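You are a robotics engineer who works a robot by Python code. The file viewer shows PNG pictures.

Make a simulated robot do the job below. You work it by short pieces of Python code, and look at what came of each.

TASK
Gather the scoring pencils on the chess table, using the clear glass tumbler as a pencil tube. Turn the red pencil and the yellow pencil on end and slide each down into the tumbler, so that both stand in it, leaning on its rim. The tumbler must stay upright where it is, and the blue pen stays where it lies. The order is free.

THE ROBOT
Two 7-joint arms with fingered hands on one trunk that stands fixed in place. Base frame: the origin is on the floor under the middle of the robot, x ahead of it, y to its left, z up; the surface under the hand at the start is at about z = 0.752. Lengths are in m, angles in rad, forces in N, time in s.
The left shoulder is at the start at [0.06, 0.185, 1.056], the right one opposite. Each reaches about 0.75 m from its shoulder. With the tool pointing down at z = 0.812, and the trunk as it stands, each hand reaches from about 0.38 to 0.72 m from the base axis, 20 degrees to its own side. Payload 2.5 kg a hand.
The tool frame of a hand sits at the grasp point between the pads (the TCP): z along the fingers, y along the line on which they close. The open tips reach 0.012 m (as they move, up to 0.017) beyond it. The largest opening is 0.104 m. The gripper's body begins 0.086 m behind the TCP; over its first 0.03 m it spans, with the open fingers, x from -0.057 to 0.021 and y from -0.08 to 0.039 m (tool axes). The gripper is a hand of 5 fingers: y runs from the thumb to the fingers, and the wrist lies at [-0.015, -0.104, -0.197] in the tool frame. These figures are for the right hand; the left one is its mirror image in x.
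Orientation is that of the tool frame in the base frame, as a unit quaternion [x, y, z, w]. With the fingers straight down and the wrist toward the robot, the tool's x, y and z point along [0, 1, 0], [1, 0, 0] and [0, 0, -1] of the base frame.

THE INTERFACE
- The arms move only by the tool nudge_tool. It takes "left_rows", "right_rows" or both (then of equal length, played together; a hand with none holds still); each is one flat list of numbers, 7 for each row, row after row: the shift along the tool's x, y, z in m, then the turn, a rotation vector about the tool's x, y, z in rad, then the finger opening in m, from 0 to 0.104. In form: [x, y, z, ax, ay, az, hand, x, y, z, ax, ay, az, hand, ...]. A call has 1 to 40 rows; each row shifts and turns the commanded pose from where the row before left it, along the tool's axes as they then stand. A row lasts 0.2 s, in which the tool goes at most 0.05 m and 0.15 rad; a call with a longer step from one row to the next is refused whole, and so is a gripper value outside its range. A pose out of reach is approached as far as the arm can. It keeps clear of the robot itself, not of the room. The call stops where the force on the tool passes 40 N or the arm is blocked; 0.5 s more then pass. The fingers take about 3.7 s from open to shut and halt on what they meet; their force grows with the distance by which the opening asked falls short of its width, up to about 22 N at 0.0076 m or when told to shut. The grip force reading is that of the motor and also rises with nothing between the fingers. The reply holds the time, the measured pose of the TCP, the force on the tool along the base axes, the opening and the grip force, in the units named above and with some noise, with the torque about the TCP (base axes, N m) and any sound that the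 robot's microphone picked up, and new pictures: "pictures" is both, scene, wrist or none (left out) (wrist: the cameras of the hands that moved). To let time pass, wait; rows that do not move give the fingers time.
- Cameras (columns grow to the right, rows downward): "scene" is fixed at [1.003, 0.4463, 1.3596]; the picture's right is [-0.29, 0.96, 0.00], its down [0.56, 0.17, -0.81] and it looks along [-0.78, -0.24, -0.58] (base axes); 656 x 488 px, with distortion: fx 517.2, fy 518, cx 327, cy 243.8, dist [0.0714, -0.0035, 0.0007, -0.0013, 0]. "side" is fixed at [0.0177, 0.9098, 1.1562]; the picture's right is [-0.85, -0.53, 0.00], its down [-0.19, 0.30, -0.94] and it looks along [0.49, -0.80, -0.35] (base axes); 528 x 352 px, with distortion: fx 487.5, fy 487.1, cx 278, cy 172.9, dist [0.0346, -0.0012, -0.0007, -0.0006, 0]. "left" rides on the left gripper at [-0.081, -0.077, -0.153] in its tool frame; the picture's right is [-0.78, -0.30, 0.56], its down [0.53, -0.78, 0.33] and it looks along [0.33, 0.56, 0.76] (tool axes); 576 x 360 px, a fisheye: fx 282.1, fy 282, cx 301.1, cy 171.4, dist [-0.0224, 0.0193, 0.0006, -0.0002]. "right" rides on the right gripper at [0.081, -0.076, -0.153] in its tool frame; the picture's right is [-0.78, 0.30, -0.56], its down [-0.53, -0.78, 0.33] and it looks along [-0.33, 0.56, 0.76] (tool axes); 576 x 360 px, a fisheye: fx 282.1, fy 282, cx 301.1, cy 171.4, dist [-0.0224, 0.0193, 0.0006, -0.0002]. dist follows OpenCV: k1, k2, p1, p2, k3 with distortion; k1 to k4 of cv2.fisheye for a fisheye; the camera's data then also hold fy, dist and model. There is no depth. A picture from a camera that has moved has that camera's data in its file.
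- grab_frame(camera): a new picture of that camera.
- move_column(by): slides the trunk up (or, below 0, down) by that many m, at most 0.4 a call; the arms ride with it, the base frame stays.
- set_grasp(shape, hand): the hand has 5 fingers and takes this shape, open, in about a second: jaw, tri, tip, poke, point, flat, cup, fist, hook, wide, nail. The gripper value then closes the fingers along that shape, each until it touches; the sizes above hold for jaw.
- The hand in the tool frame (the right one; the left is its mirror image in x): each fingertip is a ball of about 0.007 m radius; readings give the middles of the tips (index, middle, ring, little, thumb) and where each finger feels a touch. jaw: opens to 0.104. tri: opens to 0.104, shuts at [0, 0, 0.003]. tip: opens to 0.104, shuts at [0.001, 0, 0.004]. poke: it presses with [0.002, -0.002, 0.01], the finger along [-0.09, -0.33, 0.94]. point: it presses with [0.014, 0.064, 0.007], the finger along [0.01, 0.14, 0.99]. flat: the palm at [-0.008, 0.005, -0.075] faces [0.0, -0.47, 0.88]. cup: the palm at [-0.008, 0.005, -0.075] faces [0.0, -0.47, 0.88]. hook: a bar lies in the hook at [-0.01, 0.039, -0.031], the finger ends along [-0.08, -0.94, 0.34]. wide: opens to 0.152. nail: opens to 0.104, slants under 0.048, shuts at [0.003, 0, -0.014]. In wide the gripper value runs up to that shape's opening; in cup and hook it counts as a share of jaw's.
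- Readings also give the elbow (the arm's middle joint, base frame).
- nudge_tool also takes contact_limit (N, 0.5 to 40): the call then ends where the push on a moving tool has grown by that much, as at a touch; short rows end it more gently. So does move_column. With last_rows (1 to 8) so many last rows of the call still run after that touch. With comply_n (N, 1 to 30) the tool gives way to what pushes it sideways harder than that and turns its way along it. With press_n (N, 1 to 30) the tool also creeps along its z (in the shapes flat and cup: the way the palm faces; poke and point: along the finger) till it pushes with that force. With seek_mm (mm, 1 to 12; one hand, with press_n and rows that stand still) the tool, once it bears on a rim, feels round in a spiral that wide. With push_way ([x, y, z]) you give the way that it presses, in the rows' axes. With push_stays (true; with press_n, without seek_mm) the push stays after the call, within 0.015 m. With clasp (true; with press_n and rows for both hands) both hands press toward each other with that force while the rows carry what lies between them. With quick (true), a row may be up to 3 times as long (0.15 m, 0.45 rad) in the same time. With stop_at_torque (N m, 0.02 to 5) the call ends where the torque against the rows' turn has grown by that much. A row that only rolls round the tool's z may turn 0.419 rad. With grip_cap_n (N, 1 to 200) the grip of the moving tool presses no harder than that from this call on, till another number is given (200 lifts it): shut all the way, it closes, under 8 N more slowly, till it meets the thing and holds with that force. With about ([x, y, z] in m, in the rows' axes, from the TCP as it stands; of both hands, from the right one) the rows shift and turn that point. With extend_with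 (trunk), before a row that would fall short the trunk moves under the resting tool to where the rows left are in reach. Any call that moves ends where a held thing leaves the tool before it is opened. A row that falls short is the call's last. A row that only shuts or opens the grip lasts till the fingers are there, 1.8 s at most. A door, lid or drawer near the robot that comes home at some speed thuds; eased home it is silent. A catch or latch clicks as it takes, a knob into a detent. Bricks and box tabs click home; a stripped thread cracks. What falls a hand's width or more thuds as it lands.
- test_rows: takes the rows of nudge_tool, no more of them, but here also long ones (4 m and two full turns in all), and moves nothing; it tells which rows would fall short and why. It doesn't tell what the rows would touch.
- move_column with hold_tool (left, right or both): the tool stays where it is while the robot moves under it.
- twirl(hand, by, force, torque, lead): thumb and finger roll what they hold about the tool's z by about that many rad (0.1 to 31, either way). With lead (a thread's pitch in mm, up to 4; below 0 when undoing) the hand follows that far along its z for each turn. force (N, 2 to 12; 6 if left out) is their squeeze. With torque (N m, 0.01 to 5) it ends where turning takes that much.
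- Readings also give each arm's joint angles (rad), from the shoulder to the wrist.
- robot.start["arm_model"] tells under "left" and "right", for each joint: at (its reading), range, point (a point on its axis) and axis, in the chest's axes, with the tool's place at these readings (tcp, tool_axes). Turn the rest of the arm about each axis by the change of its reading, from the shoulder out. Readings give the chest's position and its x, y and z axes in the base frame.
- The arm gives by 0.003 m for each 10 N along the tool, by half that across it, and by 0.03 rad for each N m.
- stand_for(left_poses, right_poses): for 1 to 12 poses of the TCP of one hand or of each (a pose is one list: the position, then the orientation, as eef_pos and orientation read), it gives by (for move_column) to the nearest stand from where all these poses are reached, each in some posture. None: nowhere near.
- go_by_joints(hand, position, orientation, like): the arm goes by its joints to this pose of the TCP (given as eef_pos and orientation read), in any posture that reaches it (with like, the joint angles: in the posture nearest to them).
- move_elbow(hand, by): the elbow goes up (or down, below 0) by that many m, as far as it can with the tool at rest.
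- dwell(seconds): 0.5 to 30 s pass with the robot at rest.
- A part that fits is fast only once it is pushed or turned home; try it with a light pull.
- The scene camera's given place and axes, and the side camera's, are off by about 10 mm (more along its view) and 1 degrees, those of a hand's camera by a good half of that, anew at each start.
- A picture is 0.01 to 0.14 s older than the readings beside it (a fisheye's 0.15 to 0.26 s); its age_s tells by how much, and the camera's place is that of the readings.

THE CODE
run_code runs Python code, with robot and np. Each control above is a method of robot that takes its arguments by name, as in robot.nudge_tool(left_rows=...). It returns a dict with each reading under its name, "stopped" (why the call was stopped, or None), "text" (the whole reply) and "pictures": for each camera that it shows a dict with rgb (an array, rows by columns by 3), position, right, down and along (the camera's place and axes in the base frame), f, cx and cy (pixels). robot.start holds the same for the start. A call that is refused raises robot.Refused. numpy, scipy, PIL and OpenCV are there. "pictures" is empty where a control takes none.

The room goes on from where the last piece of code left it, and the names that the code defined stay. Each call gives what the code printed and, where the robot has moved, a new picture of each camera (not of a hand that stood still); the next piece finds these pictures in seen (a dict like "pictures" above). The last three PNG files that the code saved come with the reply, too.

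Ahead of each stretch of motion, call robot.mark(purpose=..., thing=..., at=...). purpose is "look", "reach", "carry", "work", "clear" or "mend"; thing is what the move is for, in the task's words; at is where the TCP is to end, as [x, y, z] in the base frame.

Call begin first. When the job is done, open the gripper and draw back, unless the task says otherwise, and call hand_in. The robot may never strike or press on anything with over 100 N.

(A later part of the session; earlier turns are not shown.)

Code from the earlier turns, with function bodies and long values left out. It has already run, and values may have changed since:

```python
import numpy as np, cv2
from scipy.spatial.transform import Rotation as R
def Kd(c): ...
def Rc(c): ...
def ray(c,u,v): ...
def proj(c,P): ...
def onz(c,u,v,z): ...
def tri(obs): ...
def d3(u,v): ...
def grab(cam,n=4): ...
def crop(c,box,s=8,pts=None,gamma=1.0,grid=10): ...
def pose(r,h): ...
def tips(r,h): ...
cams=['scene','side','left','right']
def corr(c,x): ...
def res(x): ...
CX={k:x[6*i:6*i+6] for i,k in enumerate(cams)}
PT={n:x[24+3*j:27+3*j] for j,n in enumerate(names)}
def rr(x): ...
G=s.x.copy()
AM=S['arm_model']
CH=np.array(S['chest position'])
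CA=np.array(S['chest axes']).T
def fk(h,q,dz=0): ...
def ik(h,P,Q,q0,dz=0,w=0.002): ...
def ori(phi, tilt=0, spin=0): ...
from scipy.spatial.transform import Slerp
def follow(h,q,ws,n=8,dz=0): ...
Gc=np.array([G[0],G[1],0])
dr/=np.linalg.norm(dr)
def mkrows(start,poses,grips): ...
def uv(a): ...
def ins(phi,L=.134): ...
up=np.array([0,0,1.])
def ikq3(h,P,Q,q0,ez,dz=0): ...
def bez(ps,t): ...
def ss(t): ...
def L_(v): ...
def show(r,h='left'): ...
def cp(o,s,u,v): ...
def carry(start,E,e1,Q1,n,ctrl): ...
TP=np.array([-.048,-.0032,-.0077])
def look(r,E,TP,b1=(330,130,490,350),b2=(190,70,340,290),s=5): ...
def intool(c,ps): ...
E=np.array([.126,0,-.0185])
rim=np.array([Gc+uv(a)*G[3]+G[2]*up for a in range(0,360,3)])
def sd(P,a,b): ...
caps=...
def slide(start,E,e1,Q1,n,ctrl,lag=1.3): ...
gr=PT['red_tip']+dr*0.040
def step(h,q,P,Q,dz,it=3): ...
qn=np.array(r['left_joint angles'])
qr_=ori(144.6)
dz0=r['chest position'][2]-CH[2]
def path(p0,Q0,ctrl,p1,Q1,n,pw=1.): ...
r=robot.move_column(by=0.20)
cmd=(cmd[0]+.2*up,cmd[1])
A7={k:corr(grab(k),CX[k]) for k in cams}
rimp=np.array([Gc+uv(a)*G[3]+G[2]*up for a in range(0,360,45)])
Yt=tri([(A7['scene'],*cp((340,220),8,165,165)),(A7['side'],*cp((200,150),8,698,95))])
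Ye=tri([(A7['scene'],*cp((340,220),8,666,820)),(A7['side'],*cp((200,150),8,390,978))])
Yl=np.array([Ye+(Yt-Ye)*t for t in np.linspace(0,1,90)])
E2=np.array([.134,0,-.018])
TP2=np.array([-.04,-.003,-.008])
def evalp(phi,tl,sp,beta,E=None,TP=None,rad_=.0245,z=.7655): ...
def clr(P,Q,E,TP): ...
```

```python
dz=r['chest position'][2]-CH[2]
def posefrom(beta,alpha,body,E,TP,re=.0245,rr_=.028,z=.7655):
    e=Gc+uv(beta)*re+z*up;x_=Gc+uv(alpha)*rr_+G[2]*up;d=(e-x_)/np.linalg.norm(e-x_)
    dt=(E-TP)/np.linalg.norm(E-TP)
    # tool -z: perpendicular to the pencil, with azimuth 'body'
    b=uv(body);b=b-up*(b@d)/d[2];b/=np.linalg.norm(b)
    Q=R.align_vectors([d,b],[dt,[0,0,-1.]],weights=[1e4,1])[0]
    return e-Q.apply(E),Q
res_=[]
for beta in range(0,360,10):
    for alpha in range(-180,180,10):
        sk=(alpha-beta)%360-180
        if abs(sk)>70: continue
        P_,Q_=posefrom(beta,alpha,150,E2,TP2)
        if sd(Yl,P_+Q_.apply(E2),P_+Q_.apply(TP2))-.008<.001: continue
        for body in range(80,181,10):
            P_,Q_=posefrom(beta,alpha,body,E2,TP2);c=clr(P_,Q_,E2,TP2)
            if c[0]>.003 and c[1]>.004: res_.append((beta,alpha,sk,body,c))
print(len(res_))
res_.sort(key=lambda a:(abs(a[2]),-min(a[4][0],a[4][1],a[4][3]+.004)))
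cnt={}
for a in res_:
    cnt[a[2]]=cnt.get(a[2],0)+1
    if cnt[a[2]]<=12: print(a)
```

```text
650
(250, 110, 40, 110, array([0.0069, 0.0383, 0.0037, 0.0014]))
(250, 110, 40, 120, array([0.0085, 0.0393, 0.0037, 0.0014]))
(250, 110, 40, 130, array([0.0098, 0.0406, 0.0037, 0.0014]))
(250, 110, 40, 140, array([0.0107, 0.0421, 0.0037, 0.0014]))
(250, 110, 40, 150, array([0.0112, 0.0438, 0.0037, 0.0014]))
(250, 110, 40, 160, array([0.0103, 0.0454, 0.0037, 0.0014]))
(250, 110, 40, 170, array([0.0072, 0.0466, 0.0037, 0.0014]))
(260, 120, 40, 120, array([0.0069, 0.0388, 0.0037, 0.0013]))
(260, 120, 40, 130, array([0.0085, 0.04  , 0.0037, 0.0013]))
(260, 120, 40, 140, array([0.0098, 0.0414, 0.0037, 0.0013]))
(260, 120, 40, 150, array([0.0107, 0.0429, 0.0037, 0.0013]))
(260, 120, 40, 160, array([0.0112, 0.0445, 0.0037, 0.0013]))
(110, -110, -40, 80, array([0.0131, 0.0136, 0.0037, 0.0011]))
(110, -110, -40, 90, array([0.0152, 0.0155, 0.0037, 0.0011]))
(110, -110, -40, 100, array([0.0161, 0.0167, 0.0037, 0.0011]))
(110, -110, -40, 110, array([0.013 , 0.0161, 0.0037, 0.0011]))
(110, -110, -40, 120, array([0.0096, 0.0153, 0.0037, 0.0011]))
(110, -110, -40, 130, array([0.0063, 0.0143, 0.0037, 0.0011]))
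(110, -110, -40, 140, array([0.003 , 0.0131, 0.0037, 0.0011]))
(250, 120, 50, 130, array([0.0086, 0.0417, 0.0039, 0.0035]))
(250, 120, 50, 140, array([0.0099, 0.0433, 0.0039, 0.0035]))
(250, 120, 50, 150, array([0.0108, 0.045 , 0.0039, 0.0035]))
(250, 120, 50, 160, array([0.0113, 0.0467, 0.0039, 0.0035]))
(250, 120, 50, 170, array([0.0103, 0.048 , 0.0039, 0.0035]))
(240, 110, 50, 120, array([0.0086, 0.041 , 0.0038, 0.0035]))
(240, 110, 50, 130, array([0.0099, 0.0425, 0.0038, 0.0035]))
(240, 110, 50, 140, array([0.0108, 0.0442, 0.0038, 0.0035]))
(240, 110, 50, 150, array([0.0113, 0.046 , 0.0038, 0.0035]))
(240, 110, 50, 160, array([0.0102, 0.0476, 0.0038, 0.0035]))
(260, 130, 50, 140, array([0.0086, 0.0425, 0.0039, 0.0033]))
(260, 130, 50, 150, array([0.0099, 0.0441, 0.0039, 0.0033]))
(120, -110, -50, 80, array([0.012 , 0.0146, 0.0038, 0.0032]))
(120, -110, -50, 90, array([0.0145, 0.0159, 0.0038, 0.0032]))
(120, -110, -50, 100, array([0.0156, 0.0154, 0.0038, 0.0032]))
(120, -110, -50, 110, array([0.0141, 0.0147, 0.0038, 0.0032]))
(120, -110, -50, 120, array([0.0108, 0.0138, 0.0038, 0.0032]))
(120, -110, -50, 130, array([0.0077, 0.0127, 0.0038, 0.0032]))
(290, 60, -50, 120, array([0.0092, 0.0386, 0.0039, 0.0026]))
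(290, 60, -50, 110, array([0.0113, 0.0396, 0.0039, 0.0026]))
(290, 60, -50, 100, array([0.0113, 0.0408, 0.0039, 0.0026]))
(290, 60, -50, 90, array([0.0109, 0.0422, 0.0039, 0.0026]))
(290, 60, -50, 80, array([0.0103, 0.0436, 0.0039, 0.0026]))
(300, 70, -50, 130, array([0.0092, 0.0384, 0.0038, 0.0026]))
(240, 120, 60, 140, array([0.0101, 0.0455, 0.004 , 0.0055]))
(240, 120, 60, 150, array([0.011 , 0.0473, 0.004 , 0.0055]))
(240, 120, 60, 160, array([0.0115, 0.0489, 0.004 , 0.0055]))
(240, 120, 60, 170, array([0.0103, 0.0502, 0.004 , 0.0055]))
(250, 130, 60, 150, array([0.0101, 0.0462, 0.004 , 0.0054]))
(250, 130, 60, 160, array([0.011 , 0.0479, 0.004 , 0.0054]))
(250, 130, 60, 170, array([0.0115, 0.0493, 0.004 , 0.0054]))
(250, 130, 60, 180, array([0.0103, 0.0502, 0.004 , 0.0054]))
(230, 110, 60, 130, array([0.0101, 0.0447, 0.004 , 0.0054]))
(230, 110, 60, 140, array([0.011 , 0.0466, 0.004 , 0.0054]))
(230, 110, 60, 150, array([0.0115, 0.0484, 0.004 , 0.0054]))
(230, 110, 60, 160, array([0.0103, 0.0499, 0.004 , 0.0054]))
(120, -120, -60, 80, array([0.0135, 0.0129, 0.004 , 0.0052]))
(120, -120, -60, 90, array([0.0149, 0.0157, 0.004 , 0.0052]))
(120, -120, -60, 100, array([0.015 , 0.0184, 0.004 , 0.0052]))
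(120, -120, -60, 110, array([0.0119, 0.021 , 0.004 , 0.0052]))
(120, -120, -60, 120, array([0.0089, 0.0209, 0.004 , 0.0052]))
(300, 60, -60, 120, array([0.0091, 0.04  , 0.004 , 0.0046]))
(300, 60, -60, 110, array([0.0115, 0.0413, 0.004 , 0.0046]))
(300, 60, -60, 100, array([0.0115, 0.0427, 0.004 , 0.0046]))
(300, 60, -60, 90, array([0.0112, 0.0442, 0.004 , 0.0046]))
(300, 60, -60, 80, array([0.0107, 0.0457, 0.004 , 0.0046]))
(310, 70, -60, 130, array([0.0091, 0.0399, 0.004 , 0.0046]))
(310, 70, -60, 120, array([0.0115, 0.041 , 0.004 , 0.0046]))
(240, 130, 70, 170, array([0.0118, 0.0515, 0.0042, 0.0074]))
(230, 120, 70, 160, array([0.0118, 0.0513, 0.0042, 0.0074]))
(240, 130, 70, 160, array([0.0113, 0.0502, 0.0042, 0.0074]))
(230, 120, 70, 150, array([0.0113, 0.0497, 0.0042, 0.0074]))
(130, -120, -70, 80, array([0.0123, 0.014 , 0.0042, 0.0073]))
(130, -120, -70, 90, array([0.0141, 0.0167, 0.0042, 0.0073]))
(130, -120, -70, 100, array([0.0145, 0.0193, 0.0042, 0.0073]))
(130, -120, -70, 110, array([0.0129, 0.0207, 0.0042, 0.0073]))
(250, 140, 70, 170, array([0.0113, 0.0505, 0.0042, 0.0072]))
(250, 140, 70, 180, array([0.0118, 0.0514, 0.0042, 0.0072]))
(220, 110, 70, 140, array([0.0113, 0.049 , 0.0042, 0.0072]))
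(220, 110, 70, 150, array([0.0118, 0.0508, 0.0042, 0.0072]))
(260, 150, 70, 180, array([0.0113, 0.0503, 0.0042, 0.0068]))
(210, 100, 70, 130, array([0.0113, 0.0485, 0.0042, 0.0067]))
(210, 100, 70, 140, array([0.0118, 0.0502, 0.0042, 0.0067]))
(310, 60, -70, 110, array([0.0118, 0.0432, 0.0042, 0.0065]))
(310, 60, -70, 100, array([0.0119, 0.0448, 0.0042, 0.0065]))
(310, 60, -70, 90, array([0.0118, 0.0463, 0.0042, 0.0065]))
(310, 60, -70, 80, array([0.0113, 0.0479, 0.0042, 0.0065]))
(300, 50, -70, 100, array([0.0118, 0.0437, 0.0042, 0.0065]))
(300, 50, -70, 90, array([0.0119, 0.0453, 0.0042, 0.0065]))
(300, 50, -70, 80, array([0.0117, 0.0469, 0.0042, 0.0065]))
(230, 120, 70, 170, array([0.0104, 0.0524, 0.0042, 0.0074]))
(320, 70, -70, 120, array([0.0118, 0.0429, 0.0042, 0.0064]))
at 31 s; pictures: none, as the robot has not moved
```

```python
qr_=ori(144.8);gr=PT['red_tip']+dr*0.040
endr=gr-qr_.apply([-.003,-.001,0]);endr[2]=.758
def path2(start,ctrl,p1,Q1,n,t0=0,t1=1):
    p0,Q0=start;sl=Slerp([0,1],R.concatenate([Q0,Q1]));W=[]
    for t in np.linspace(0,1,n+1)[1:]:
        s=.7*ss(t)+.3*t;u=np.clip((t-t0)/(t1-t0),0,1);W.append((bez([p0]+ctrl+[p1],s),sl(.7*ss(u)+.3*u)))
    return W
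def sim(W,q,verbose=False):
    em=0;cm=1
    for P_,Q_ in W:
        q,e=step('left',q,P_,Q_,dz,4);em=max(em,e);pts=fk('left',q,dz)[2]
        obs=np.vstack([Yl,rim])
        c=min(sd(obs,pts[3],pts[5])-.05,sd(obs,pts[1],pts[3])-.055,sd(obs,pts[5],P_+Q_.apply([.015,0,-.05]))-.05);cm=min(cm,c)
        if verbose: print(np.round(P_,3),np.round(q,2),round(e,4),np.round(pts[3],2),np.round(pts[5],2),round(c,3))
    return q,em,cm
qn=np.array(r['left_joint angles'])
for c1,t0 in (([.47,.31,.95],.1),([.49,.32,.93],.15),([.5,.33,.92],.2),([.52,.33,.90],.25)):
    W=path2(cmd,[c1,endr+.11*up],endr,qr_,22,t0,.88)
    print(c1,t0,sim(W,qn));print(robot.test_rows(left_rows=mkrows(cmd,W+[(endr-.016*up,qr_)],.02))['text'][:200])
W=path2(cmd,[[.5,.33,.92],endr+.11*up],endr,qr_,22,.2,.88);q,_,_=sim(W,qn,True)
st=(endr+.04*up,qr_);e0=st[0]+st[1].apply(E)
e1=Gc+[-.014,.003,.868]
W2=carry(st,E,e1,ori(94,82),20,[e0+[.06,.0,.08],e1+[.10,.02,.04]])
sim(W2,q,True)
print(np.array([clr(P_,Q_,E,TP) for P_,Q_ in W2]).min(0))
```

```text
[0.47, 0.31, 0.95] 0.1 (array([-1.1419,  2.5556,  0.6582,  1.6002,  1.0929, -1.1119,  2.6192]), np.float64(0.23020800157379281), np.float64(0.052305118927757174))
every row is in reach
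left fingertips at the last pose, as now bent (base frame): [[0.525, 0.167, 0.756], [0.504, 0.155, 0.789], [0.489, 0.162, 0.798], [0.478, 0.167, 0.804], [0.505, 0.137, 0.757]]
[0.49, 0.32, 0.93] 0.15 (array([ 0.7592,  0.2824, -1.0587,  1.2456,  0.1408, -1.616 ,  1.7479]), np.float64(4.6931691065437174e-07), np.float64(0.05010077556143021))
every row is in reach
left fingertips at the last pose, as now bent (base frame): [[0.525, 0.167, 0.756], [0.504, 0.155, 0.789], [0.489, 0.162, 0.798], [0.478, 0.167, 0.804], [0.505, 0.137, 0.757]]
[0.5, 0.33, 0.92] 0.2 (array([ 0.7845,  0.2953, -1.1056,  1.2456,  0.1806, -1.6114,  1.7765]), np.float64(6.960522008232602e-10), np.float64(0.04747904455167233))
every row is in reach
left fingertips at the last pose, as now bent (base frame): [[0.525, 0.167, 0.756], [0.504, 0.155, 0.789], [0.489, 0.162, 0.798], [0.478, 0.167, 0.804], [0.505, 0.137, 0.757]]
[0.52, 0.33, 0.9] 0.25 (array([ 0.8093,  0.3065, -1.1511,  1.2456,  0.2187, -1.6059,  1.8037]), np.float64(1.1382155913897005e-09), np.float64(0.04383273795150543))
every row is in reach
left fingertips at the last pose, as now bent (base frame): [[0.525, 0.167, 0.756], [0.504, 0.155, 0.789], [0.488, 0.162, 0.798], [0.477, 0.168, 0.804], [0.505, 0.137, 0.757]]
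[0.381 0.334 1.058] [-0.49  1.18  0.77  1.64  2.24 -1.2   0.14] 0.0 [0.03 0.44 1.09] [0.27 0.51 1.14] 0.133
[0.39  0.333 1.047] [-0.47  1.2   0.68  1.62  2.27 -1.16  0.1 ] 0.0 [0.04 0.44 1.09] [0.28 0.51 1.13] 0.123
[0.401 0.331 1.034] [-0.42  1.23  0.57  1.58  2.3  -1.1   0.05] 0.0 [0.04 0.44 1.09] [0.29 0.51 1.12] 0.112
[0.413 0.327 1.019] [-0.34  1.27  0.41  1.54  2.35 -1.04 -0.02] 0.0 [0.05 0.45 1.1 ] [0.3 0.5 1.1] 0.099
[0.426 0.321 1.002] [-0.24  1.3   0.24  1.53  2.38 -0.97 -0.05] 0.0 [0.06 0.45 1.1 ] [0.31 0.49 1.09] 0.087
[0.439 0.312 0.985] [-0.15  1.32  0.09  1.55  2.34 -0.87 -0.02] 0.0 [0.07 0.45 1.1 ] [0.32 0.48 1.08] 0.076
[0.452 0.301 0.968] [-0.04  1.34 -0.08  1.6   2.26 -0.75  0.07] 0.0 [0.08 0.45 1.11] [0.33 0.46 1.08] 0.066
[0.463 0.289 0.95 ] [ 0.12  1.36 -0.29  1.66  2.07 -0.63  0.26] 0.0 [0.09 0.45 1.11] [0.34 0.43 1.07] 0.059
[0.473 0.274 0.932] [ 0.3   1.34 -0.49  1.74  1.74 -0.57  0.59] 0.0 [0.1  0.45 1.11] [0.35 0.4  1.07] 0.053
[0.482 0.258 0.915] [ 0.44  1.28 -0.63  1.8   1.33 -0.62  0.98] 0.0 [0.11 0.44 1.1 ] [0.35 0.36 1.07] 0.048
[0.49  0.242 0.899] [ 0.52  1.18 -0.7   1.85  1.01 -0.78  1.26] 0.0 [0.13 0.43 1.08] [0.36 0.32 1.06] 0.047
[0.496 0.225 0.882] [ 0.57  1.06 -0.74  1.87  0.78 -0.99  1.43] 0.0 [0.15 0.41 1.06] [0.37 0.28 1.06] 0.053
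[0.501 0.209 0.866] [ 0.63  0.92 -0.8   1.86  0.61 -1.18  1.53] 0.0 [0.17 0.39 1.04] [0.38 0.24 1.05] 0.066
[0.505 0.195 0.851] [ 0.68  0.79 -0.87  1.82  0.49 -1.35  1.6 ] 0.0 [0.2  0.37 1.02] [0.39 0.2  1.04] 0.083
[0.507 0.183 0.836] [ 0.72  0.67 -0.93  1.74  0.39 -1.48  1.65] 0.0 [0.22 0.34 1.01] [0.4  0.17 1.03] 0.098
[0.509 0.172 0.821] [ 0.75  0.56 -0.99  1.64  0.32 -1.58  1.69] 0.0 [0.23 0.32 1.01] [0.41 0.14 1.02] 0.096
[0.51  0.164 0.807] [ 0.78  0.47 -1.03  1.54  0.27 -1.64  1.72] 0.0 [0.24 0.29 1.  ] [0.42 0.11 1.01] 0.096
[0.511 0.159 0.794] [ 0.79  0.39 -1.06  1.43  0.23 -1.67  1.74] 0.0 [0.25 0.27 1.  ] [0.43 0.09 0.99] 0.098
[0.511 0.155 0.782] [ 0.8   0.34 -1.08  1.34  0.21 -1.67  1.75] 0.0 [0.25 0.26 1.  ] [0.44 0.08 0.98] 0.101
[0.511 0.153 0.772] [ 0.8   0.31 -1.09  1.3   0.19 -1.65  1.76] 0.0 [0.25 0.25 1.  ] [0.44 0.08 0.97] 0.102
[0.511 0.152 0.764] [ 0.79  0.3  -1.1   1.27  0.19 -1.63  1.77] 0.0 [0.25 0.25 0.99] [0.44 0.08 0.96] 0.103
[0.511 0.152 0.758] [ 0.78  0.3  -1.11  1.25  0.18 -1.61  1.78] 0.0 [0.25 0.25 0.99] [0.44 0.08 0.96] 0.102
[0.515 0.15  0.808] [ 0.83  0.36 -1.06  1.42  0.23 -1.72  1.74] 0.0 [0.26 0.26 1.  ] [0.44 0.08 1.01] 0.104
[0.518 0.149 0.821] [ 0.83  0.39 -1.03  1.48  0.26 -1.71  1.72] 0.0 [0.26 0.27 1.01] [0.43 0.09 1.02] 0.104
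[0.522 0.149 0.836] [ 0.83  0.44 -1.    1.54  0.29 -1.68  1.71] 0.0 [0.25 0.28 1.01] [0.43 0.1  1.03] 0.104
[0.525 0.151 0.853] [ 0.82  0.49 -0.95  1.62  0.34 -1.65  1.69] 0.0 [0.25 0.3  1.01] [0.43 0.12 1.05] 0.106
[0.527 0.156 0.871] [ 0.81  0.56 -0.9   1.7   0.39 -1.6   1.66] 0.0 [0.24 0.32 1.02] [0.42 0.14 1.07] 0.109
[0.527 0.165 0.889] [ 0.78  0.64 -0.83  1.77  0.47 -1.53  1.63] 0.0 [0.23 0.34 1.02] [0.41 0.17 1.08] 0.115
[0.526 0.176 0.907] [ 0.74  0.74 -0.75  1.83  0.56 -1.43  1.59] 0.0 [0.21 0.36 1.03] [0.4  0.2  1.09] 0.121
[0.522 0.191 0.925] [ 0.69  0.85 -0.67  1.88  0.68 -1.31  1.54] 0.0 [0.19 0.38 1.04] [0.39 0.23 1.1 ] 0.111
[0.515 0.209 0.941] [ 0.61  0.97 -0.57  1.9   0.83 -1.17  1.48] 0.0 [0.17 0.4  1.05] [0.38 0.27 1.11] 0.101
[0.506 0.228 0.955] [ 0.51  1.09 -0.48  1.9   1.01 -0.99  1.38] 0.0 [0.14 0.42 1.07] [0.37 0.31 1.11] 0.092
[0.495 0.249 0.967] [ 0.38  1.23 -0.4   1.88  1.25 -0.79  1.22] 0.0 [0.11 0.44 1.09] [0.35 0.35 1.11] 0.086
[0.481 0.269 0.977] [ 0.2   1.37 -0.3   1.83  1.61 -0.6   0.95] 0.0 [0.09 0.45 1.12] [0.34 0.39 1.1 ] 0.08
[0.466 0.288 0.985] [-0.16  1.51 -0.08  1.77  2.22 -0.46  0.43] 0.0 [0.08 0.46 1.15] [0.32 0.42 1.09] 0.076
[0.449 0.306 0.99 ] [-0.8   1.49  0.52  1.69  2.6  -0.55  0.04] 0.0 [0.06 0.46 1.15] [0.31 0.45 1.08] 0.074
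[0.432 0.321 0.993] [-0.76  1.41  0.5   1.62  2.72 -0.69 -0.12] 0.0 [0.05 0.45 1.14] [0.3  0.48 1.07] 0.073
[0.415 0.333 0.995] [-0.72  1.35  0.46  1.54  2.8  -0.83 -0.22] 0.0 [0.04 0.45 1.12] [0.28 0.5  1.05] 0.074
[0.398 0.343 0.994] [-0.68  1.31  0.43  1.47  2.85 -0.95 -0.29] 0.0 [0.04 0.45 1.11] [0.27 0.52 1.04] 0.074
[0.383 0.349 0.993] [-0.63  1.26  0.4   1.41  2.85 -1.06 -0.32] 0.0011 [0.03 0.44 1.1 ] [0.26 0.53 1.02] 0.075
[0.371 0.354 0.992] [-0.59  1.21  0.38  1.36  2.85 -1.15 -0.34] 0.0009 [0.03 0.44 1.09] [0.25 0.54 1.01] 0.076
[0.361 0.357 0.99 ] [-0.57  1.18  0.37  1.33  2.85 -1.21 -0.35] 0.0006 [0.02 0.44 1.08] [0.24 0.55 1.  ] 0.077
[0.0969 0.0923 0.0292 0.0375]
at 31 s; pictures: scene, side
```

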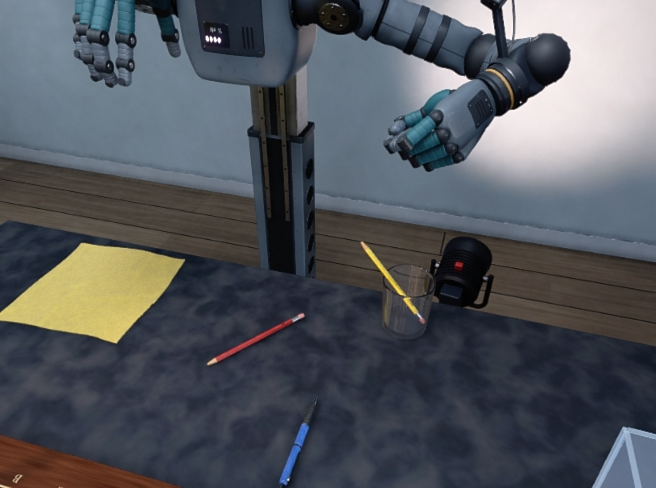

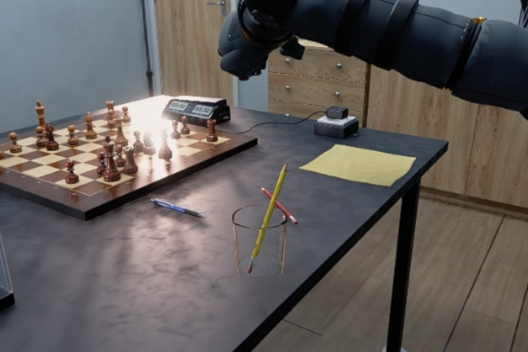

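```python
robot.mark(purpose='reach',thing='red pencil',at=[float(endr[0]),float(endr[1]),.744])
W=path2(cmd,[[.51,.33,.925],endr+.11*up],endr,qr_,22,.2,.88)
t=robot.test_rows(left_rows=mkrows(cmd,W,.02));print(t['text'][:100],sim(W,qn))
if 'every row' in t['text']:
    r=robot.nudge_tool(left_rows=mkrows(cmd,W,.02));show(r);cmd=W[-1];print(cmd[0],cmd[1].as_quat())
    A8={k:corr(grab(k),CX[k]) for k in ('left','scene','side')}
    T=tips(r,'left');m=(T[0]+T[4])/2;m[2]=.7555
    ln=np.array([m+uv(144.8)*s for s in np.linspace(-.04,.04,9)])
    crop(A8['left'],(230,140,420,320),7,proj(A8['left'],np.vstack([T,ln])),0.7,20).save('a.png')
    crop(A8['scene'],(180,290,320,400),8,proj(A8['scene'],np.vstack([T,ln])),0.7,20).save('b.png')
```

```text
every row is in reach
left fingertips at the last pose, as now bent (base frame): [[0.525, 0.167, 0. (array([ 0.7921,  0.2989, -1.1197,  1.2456,  0.1925, -1.6098,  1.785 ]), np.float64(4.4297590904697764e-10), np.float64(0.05142096557265412))
stopped None t 36.8
   left_eef_pos [0.5133, 0.1543, 0.7591]
   left_orientation [0.302, 0.953, 0.001, 0.0]
   left_force [0.4, 1.0, 0.4]
   left_moment [0.04, -0.02, 0.0]
   left_gripper_width 0.0204
   left_gripper_force 0.0
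   left_shape nail
   left_fingertips [[-0.0026, 0.0181, -0.0142], [0.0077, -0.0039, -0.0468], [0.0253, -0.0077, -0.0562], [0.0369, -0.0088, -0.0619], [-0.0032, -0.0177, -0.0152]]
   left_joint angles [0.749, 0.288, -1.04, 1.265, 0.126, -1.627, 1.738]
   left_elbow [0.2462, 0.2442, 0.9858]
   left joints allow a turn about the tool's z of [1.571, -0.698]
   chest position [0.0049, 0.0008, 1.1729]
[0.5114 0.1521 0.758 ] [ 0.3024  0.9532  0.     -0.    ]
at 37 s; pictures: scene, left, side, a.png, b.png
```

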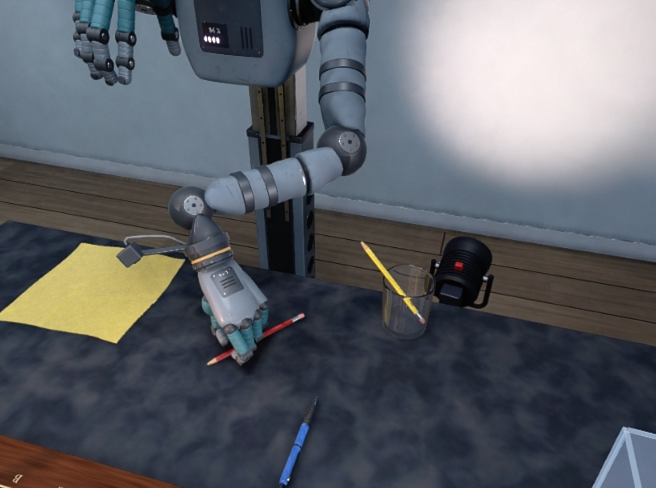

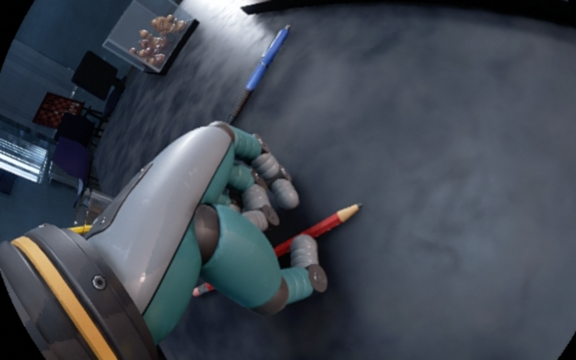

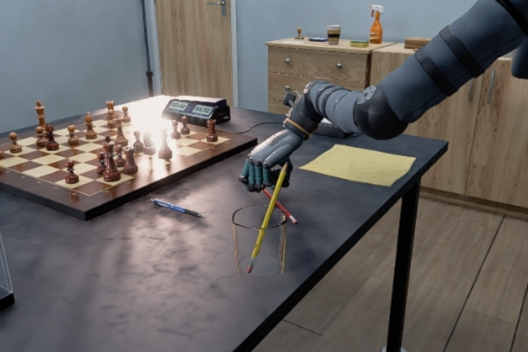

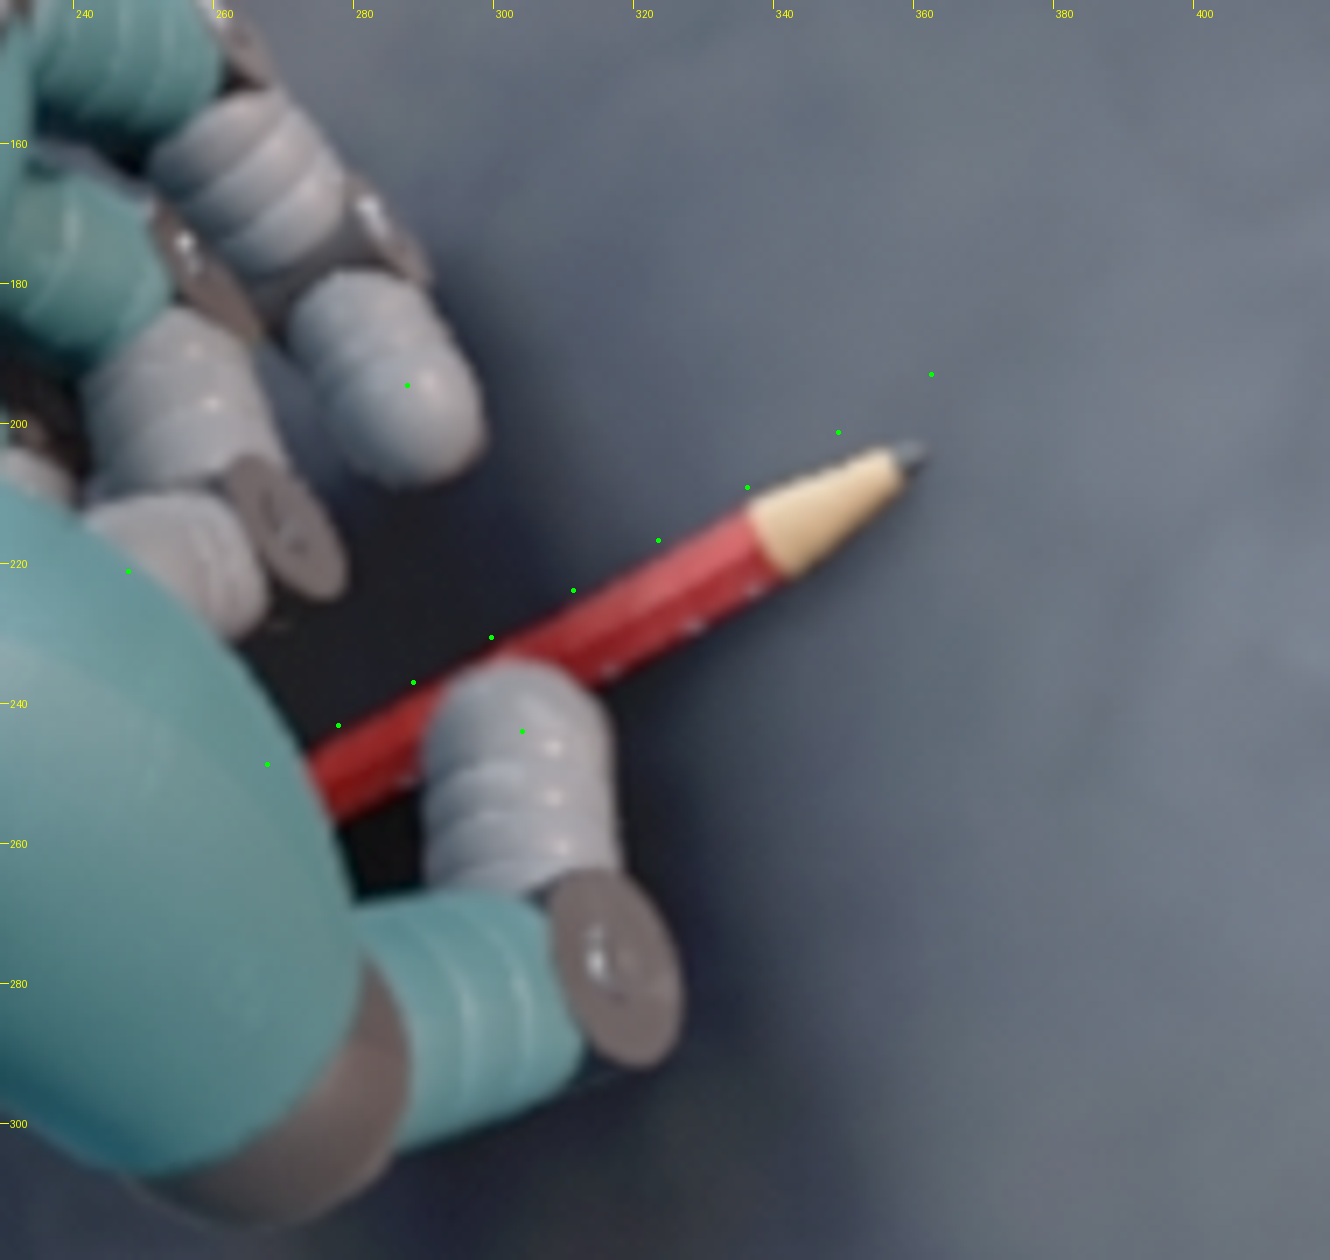

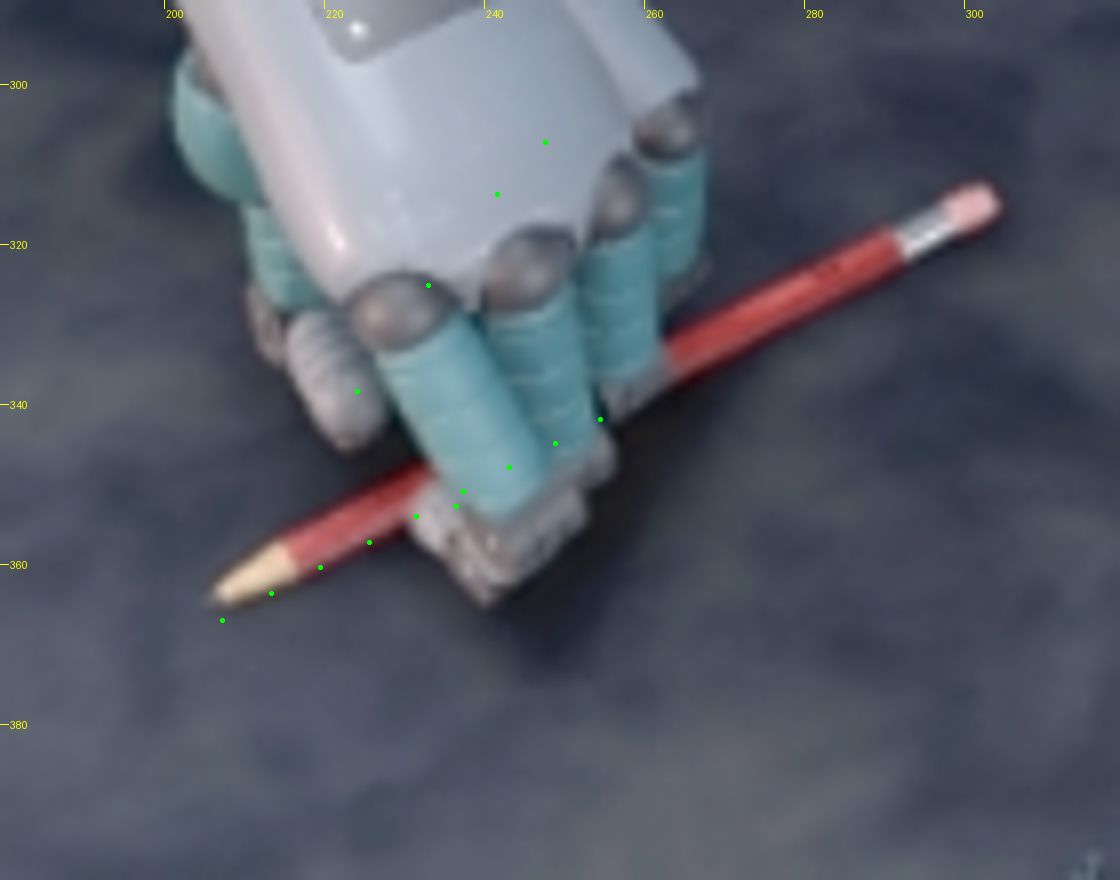

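```python
robot.mark(purpose='reach',thing='red pencil',at=[.510,.1525,.744])
rows=[.001,-.002,.003,0,0,0,.02]+[.001,-.0015,.004,0,0,0,.02]+[0,0,.002,0,0,0,.02]+[0,0,0,0,0,0,.02]*5
r=robot.nudge_tool(left_rows=rows,press_n=3);show(r)
if r['left_force'][2]>1.2 and r['left_eef_pos'][2]<.7465:
    r=robot.nudge_tool(left_rows=[0,0,0,0,0,0,0]*3,press_n=3,grip_cap_n=5);show(r)
c=corr(grab('left'),CX['left'])
crop(c,(230,140,420,320),6,proj(c,tips(r,'left')),0.7,20).save('a.png')
```

```text
stopped None t 38.7
   left_eef_pos [0.51, 0.1524, 0.7448]
   left_orientation [0.302, 0.953, 0.002, 0.002]
   left_force [-2.3, 0.1, 3.0]
   left_mean force [-0.77, 0.16, 2.87]
   left_moment [0.02, -0.04, -0.01]
   left_gripper_width 0.0201
   left_gripper_force 0.0
   left_shape nail
   left_fingertips [[-0.0026, 0.0169, -0.0143], [0.0077, -0.0039, -0.0468], [0.0253, -0.0077, -0.0562], [0.0369, -0.0088, -0.0619], [-0.0032, -0.0177, -0.0152]]
   left_touch [[-0.0064, 0.0131, -0.0068], None, None, None, [-0.0016, -0.0174, -0.0071]]
   left_joint angles [0.73, 0.272, -1.047, 1.227, 0.105, -1.59, 1.754]
   left_elbow [0.2437, 0.2395, 0.9799]
   left joints allow a turn about the tool's z of [1.571, -0.698]
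   chest position [0.0039, 0.0012, 1.1729]
stopped None t 40.6
   left_eef_pos [0.5094, 0.1522, 0.7452]
   left_orientation [0.302, 0.953, 0.002, 0.001]
   left_force [0.0, 0.8, 3.0]
   left_mean force [0.34, 0.8, 3.13]
   left_moment [0.02, -0.06, 0.05]
   left_gripper_width 0.0025
   left_gripper_force 5.2
   left_shape nail
   left_fingertips [[-0.0039, 0.0057, -0.0134], [0.0085, -0.0036, -0.054], [0.0244, -0.0064, -0.0621], [0.0355, -0.0071, -0.0675], [-0.0027, -0.0106, -0.0156]]
   left_touch [[-0.0052, 0.0057, -0.009], None, None, None, [-0.0039, -0.0065, -0.0136]]
   left_joint angles [0.728, 0.276, -1.047, 1.234, 0.105, -1.595, 1.756]
   left_elbow [0.2439, 0.2421, 0.9782]
   left joints allow a turn about the tool's z of [1.571, -0.698]
   chest position [0.0043, 0.0013, 1.1729]
at 41 s; pictures: scene, left, side, a.png
```

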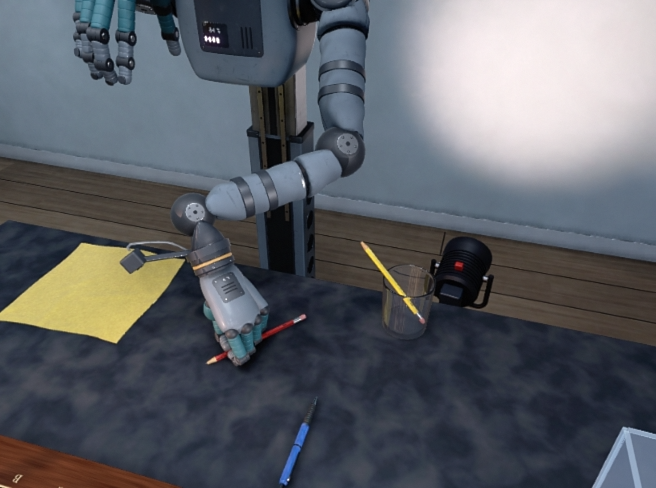

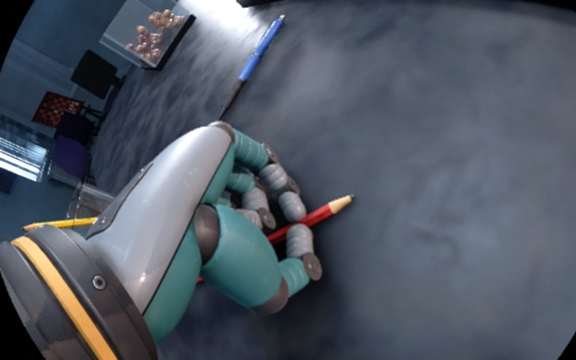

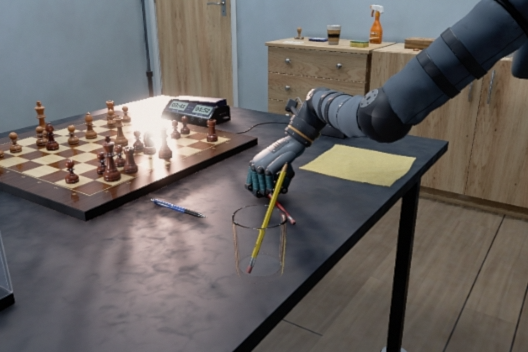

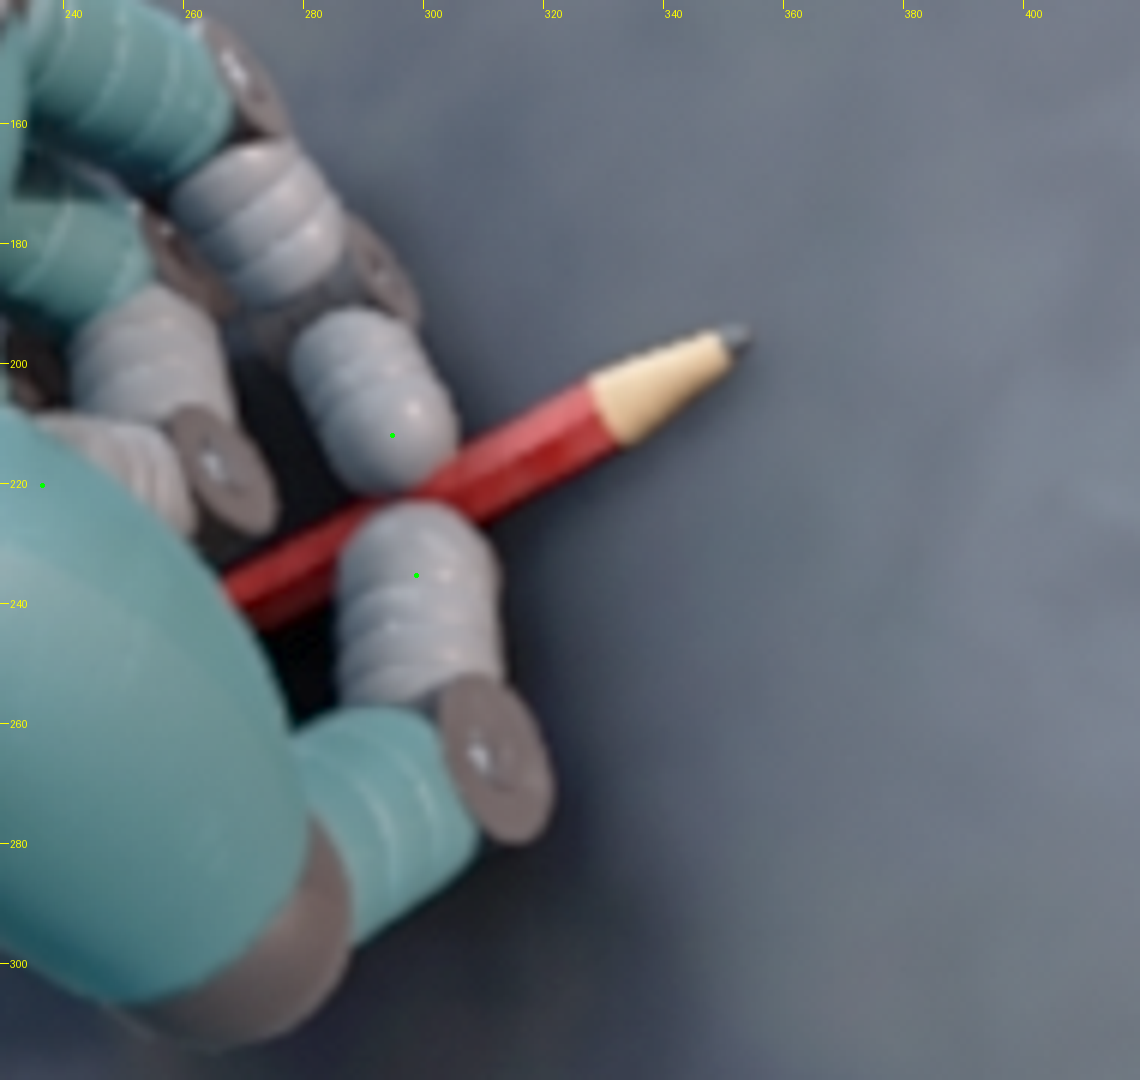

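```python
robot.mark(purpose='carry',thing='red pencil',at=[.358,.345,.875])
r=robot.nudge_tool(left_rows=[0,0,-.008,0,0,0,0]*7,grip_cap_n=5);show(r)
Er=np.array([.131,0,-.015]);TPr=np.array([-.043,-.003,-.009])
A9=look(r,Er,TPr,(170,260,320,380),(220,120,340,240),8)
```

```text
stopped None t 42.5
   left_eef_pos [0.5095, 0.1523, 0.7976]
   left_orientation [0.302, 0.953, 0.001, -0.001]
   left_force [0.1, -0.1, 0.0]
   left_moment [0.01, -0.01, 0.0]
   left_gripper_width 0.0018
   left_gripper_force 4.9
   left_shape nail
   left_fingertips [[-0.0039, 0.0064, -0.0132], [0.0076, -0.0033, -0.0571], [0.0252, -0.0058, -0.0641], [0.0373, -0.0065, -0.0687], [-0.0027, -0.0106, -0.0156]]
   left_touch [[-0.0034, 0.0013, -0.0104], None, None, None, [-0.003, -0.006, -0.0138]]
   left_joint angles [0.771, 0.318, -0.997, 1.408, 0.141, -1.761, 1.696]
   left_elbow [0.2501, 0.2506, 0.989]
   left joints allow a turn about the tool's z of [2.793, -0.873]
   chest position [0.0048, 0.0012, 1.1727]
at 43 s; pictures: scene, left, side, a.png, b.png, c.png
```

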